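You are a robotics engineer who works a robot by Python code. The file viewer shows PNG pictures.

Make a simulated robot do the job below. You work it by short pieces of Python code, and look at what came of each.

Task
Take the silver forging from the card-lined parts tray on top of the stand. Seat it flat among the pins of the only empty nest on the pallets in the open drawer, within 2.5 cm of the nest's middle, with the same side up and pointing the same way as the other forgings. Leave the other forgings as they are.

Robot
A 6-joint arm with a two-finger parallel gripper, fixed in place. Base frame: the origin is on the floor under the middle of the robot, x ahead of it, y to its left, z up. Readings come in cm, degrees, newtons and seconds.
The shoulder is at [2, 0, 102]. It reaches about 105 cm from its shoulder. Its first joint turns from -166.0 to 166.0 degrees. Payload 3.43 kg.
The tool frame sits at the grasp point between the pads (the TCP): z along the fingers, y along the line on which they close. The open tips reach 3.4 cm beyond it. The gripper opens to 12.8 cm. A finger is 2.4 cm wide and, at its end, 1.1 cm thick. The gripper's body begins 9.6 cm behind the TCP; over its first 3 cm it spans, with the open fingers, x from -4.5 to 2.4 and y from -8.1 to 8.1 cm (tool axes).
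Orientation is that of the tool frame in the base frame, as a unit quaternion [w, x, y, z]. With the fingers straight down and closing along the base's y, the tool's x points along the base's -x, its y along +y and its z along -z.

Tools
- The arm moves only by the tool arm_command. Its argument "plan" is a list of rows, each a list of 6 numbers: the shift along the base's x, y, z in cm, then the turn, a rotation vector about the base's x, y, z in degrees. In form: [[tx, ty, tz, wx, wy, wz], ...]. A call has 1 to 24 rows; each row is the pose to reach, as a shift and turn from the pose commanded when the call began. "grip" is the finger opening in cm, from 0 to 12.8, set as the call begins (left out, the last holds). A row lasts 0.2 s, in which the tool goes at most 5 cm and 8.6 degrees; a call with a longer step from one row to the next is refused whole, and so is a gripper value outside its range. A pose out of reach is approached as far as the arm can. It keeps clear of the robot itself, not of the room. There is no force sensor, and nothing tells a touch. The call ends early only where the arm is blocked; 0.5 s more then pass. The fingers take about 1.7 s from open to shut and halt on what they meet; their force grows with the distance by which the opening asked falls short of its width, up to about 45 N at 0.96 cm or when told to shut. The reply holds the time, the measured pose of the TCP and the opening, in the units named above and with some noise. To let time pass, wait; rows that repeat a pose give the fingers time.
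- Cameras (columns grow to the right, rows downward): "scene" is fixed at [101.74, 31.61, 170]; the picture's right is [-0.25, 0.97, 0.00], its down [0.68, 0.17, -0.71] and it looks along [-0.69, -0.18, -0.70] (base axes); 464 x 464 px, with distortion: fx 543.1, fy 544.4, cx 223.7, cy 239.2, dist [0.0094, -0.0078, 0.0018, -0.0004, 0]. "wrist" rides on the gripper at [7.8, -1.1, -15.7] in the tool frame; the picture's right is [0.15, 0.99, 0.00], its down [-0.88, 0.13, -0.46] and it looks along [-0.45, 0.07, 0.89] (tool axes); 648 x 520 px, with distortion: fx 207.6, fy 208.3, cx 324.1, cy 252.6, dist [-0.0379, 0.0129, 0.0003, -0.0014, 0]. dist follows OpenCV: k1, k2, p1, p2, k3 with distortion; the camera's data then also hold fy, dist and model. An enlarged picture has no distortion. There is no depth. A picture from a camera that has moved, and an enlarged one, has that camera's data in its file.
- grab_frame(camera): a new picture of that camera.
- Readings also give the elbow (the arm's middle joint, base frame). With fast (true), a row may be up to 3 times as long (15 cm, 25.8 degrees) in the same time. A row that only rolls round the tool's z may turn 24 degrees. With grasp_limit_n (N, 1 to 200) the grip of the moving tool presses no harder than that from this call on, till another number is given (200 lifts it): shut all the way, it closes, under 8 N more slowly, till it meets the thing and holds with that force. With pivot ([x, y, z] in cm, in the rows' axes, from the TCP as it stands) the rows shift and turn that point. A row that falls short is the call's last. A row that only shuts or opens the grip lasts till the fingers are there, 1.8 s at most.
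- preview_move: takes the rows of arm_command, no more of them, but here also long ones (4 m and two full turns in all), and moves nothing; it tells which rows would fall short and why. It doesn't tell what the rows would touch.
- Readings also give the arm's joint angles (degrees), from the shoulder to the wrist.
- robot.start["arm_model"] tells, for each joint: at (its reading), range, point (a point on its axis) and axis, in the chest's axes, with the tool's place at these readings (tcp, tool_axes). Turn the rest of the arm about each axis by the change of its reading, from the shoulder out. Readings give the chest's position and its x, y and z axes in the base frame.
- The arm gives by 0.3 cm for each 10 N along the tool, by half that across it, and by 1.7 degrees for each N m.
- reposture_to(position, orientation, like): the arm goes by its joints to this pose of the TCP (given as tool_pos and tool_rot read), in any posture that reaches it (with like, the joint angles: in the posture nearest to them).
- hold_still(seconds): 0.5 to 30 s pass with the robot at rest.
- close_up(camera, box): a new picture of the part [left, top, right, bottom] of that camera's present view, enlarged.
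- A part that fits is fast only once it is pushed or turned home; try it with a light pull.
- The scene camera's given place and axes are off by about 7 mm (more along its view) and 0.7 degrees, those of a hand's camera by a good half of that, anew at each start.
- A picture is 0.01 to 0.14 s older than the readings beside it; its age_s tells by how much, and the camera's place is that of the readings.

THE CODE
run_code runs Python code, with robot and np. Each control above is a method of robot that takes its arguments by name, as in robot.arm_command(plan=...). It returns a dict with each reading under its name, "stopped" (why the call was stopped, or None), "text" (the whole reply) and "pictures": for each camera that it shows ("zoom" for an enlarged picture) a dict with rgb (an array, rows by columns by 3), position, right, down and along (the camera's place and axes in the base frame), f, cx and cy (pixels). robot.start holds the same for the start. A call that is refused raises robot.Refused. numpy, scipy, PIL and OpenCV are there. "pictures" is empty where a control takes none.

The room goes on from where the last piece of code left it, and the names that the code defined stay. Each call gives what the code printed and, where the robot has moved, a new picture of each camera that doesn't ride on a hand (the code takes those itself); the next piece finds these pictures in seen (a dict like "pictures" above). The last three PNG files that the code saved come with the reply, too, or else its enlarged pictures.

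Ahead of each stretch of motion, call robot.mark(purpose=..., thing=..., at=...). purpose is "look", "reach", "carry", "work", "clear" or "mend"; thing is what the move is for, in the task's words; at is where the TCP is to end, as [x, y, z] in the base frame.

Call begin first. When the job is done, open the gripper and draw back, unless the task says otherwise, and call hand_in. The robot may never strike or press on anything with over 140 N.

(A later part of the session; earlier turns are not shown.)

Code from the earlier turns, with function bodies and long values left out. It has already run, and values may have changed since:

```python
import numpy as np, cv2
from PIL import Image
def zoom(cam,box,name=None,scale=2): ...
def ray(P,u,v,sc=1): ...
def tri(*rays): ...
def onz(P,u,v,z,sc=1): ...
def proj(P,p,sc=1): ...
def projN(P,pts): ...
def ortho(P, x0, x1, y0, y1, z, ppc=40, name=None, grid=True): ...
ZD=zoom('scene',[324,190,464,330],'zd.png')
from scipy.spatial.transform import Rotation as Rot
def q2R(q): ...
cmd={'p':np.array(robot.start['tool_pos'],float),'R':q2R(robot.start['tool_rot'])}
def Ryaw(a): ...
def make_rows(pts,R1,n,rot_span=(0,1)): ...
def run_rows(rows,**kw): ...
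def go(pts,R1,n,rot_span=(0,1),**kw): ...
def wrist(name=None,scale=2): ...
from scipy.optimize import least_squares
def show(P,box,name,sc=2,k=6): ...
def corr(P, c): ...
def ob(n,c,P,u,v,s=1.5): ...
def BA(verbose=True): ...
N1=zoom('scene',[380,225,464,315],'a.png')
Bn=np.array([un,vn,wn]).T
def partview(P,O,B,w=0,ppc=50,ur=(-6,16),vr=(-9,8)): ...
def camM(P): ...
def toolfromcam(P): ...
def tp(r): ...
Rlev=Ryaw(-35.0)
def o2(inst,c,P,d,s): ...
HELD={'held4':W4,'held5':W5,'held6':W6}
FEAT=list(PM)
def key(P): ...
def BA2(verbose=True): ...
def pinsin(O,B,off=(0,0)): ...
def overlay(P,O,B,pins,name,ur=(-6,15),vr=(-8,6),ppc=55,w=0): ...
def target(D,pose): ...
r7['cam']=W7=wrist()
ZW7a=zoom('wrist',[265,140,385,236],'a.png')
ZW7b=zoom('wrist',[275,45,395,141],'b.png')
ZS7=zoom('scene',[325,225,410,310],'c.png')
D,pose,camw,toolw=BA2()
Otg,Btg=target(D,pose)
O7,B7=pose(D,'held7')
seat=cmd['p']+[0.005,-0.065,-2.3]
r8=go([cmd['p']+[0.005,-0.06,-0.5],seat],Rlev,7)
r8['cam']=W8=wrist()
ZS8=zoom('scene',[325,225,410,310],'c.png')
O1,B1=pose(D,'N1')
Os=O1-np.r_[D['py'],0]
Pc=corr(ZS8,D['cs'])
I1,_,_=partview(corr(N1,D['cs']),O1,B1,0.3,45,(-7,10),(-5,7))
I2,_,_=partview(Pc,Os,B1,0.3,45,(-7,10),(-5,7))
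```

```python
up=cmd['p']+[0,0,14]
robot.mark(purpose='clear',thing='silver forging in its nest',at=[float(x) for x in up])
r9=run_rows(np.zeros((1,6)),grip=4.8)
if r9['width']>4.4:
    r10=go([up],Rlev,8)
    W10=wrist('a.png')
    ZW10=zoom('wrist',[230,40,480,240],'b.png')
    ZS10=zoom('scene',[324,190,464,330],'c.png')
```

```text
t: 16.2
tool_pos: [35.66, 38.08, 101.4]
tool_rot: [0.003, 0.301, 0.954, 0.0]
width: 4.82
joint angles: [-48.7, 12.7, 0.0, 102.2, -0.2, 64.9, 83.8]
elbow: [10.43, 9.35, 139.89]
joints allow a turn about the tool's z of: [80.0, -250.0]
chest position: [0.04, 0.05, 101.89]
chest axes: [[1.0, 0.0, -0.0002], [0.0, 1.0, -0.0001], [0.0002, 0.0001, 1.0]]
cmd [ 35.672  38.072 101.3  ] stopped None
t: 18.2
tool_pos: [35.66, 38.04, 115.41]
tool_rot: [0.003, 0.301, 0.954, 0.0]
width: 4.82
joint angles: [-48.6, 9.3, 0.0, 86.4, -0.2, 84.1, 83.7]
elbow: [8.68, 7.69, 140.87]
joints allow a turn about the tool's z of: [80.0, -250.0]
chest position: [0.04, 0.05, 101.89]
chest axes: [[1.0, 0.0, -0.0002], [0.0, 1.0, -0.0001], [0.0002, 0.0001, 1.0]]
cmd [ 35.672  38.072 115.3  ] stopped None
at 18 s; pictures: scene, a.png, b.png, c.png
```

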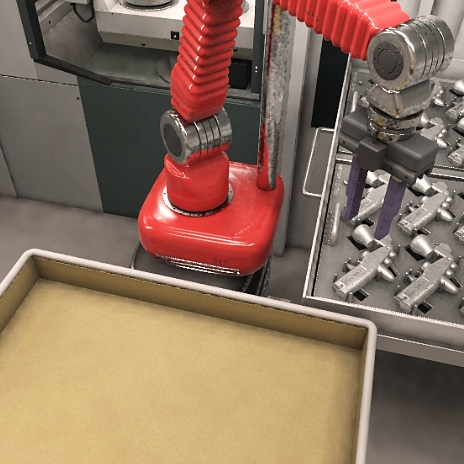

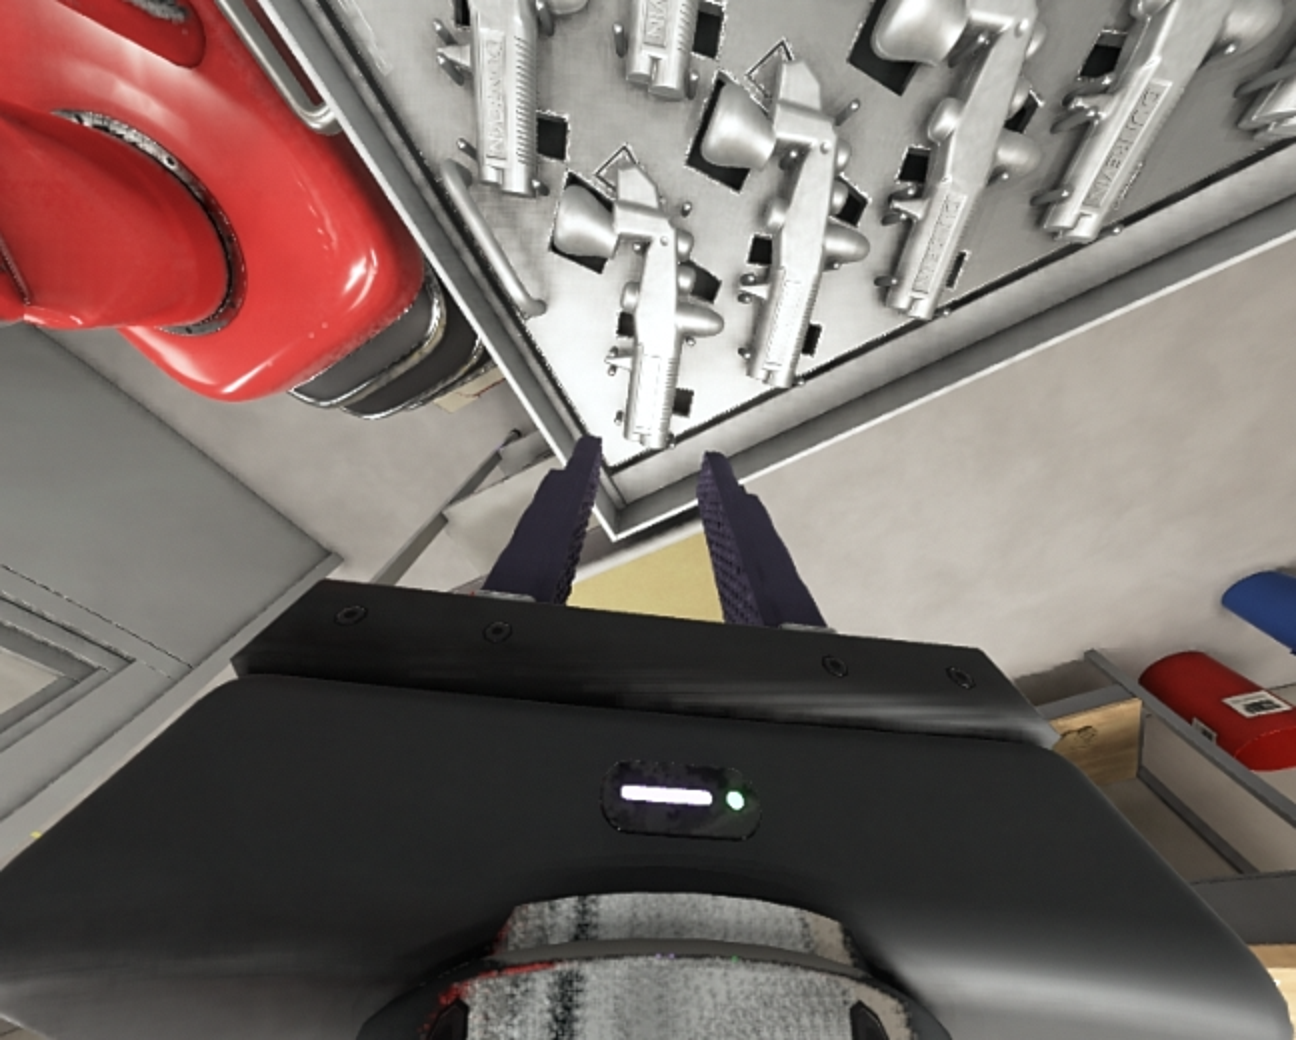

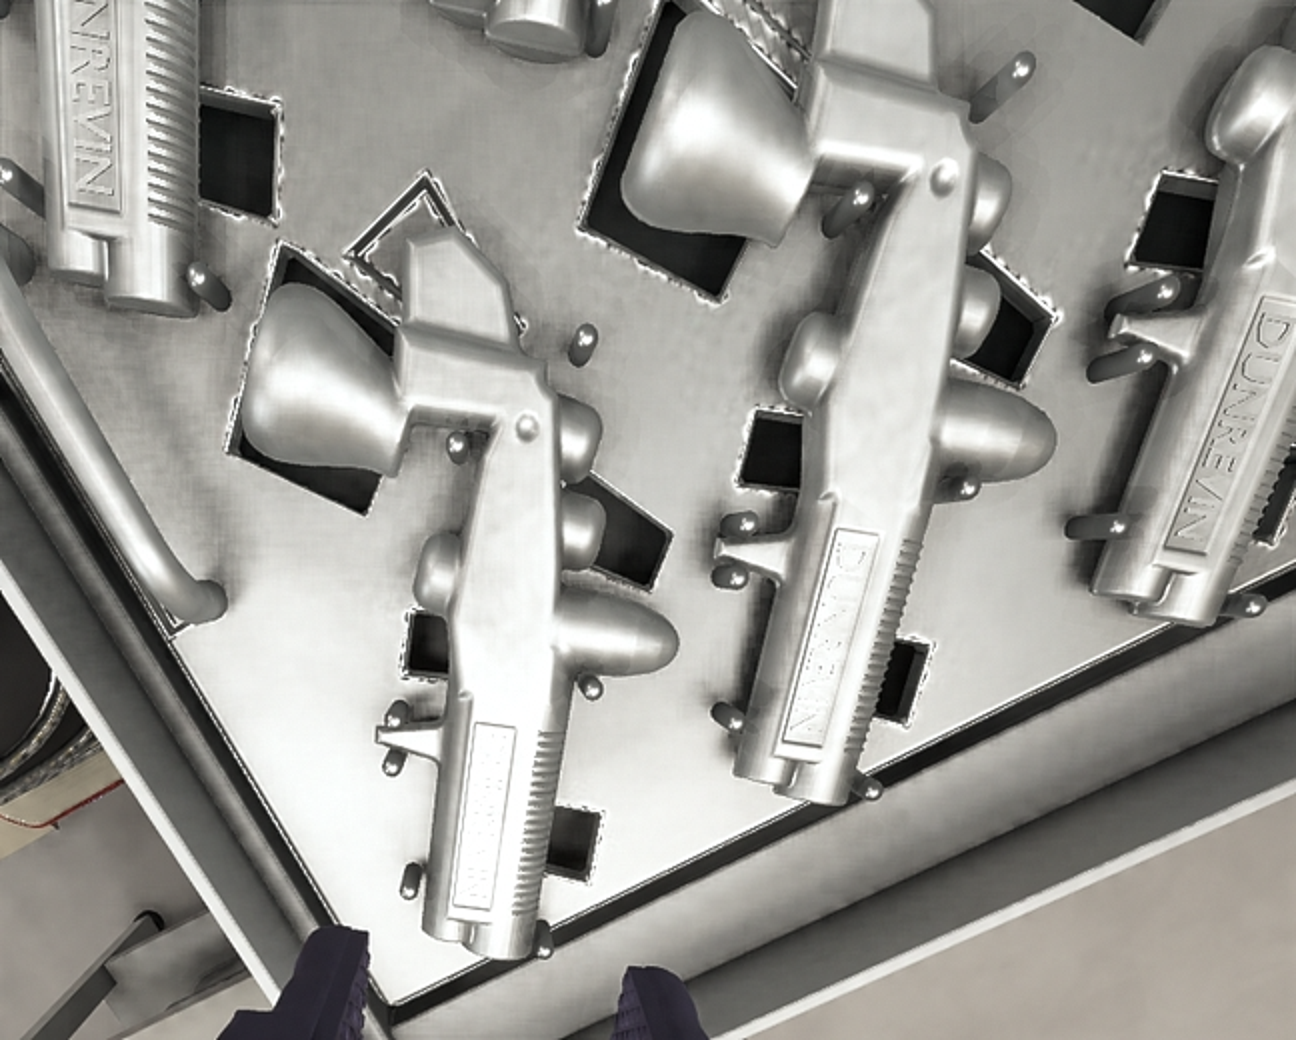

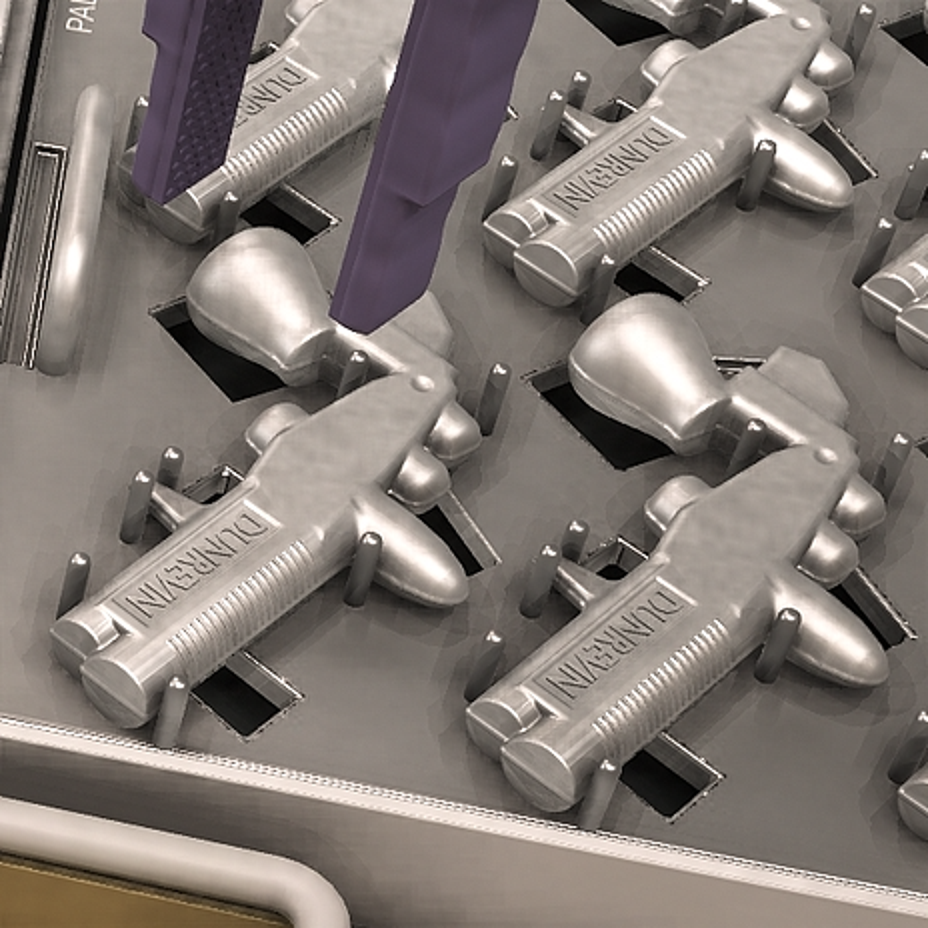

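```python
Ps=corr(ZS10,D['cs']); Pw=corr(ZW10,D['cw'])
def fit(sd,wd):
    def res(x):
        B=Rot.from_rotvec(x[3:],degrees=True).as_matrix()@Bn
        return np.concatenate([proj(P,x[:3]+B@D['M'][FEAT.index(k)],2)-v for P,d in((Ps,sd),(Pw,wd)) for k,v in d.items()])
    s=least_squares(res,np.r_[Os,0,0,0]); return s.x,np.abs(s.fun).max()
a,ea=fit(dict(dot=(422,383),L1=(238,496),L2=(277,523),L3=(114,598),L4=(148,628)),dict(dot=(527,427),L1=(476,723),L2=(516,727),L3=(452,905),L4=(489,910),trig=(380,734),H1=(413,245),H2=(453,237),H3=(500,282)))
b,eb=fit(dict(dot=(825,457),L1=(658,579),L2=(698,606),L3=(535,681),L4=(571,712)),dict(dot=(943,177),L1=(835,527),L2=(879,533),L3=(785,742),L4=(823,748),trig=(721,548)))
print(a,ea,'\n',b,eb,'\ndiff',a-b+np.r_[D['py'],0,0,0,0])
print('neighbours change',np.abs(ZS10['rgb'][:,260:].astype(int)-ZD['rgb'][:,260:]).mean())
```

```text
[34.781 38.166 98.55   0.257  0.356  0.066] 4.896130040178491 
 [34.836 48.862 98.465 -3.007  2.266  0.162] 2.742730015981806 
diff [-0.041 -0.028  0.086  3.264 -1.91  -0.096]
neighbours change 11.870594574036511
at 18 s; pictures: none, as the robot has not moved
```

Request:
hand_in()

```text
Handed in.
```

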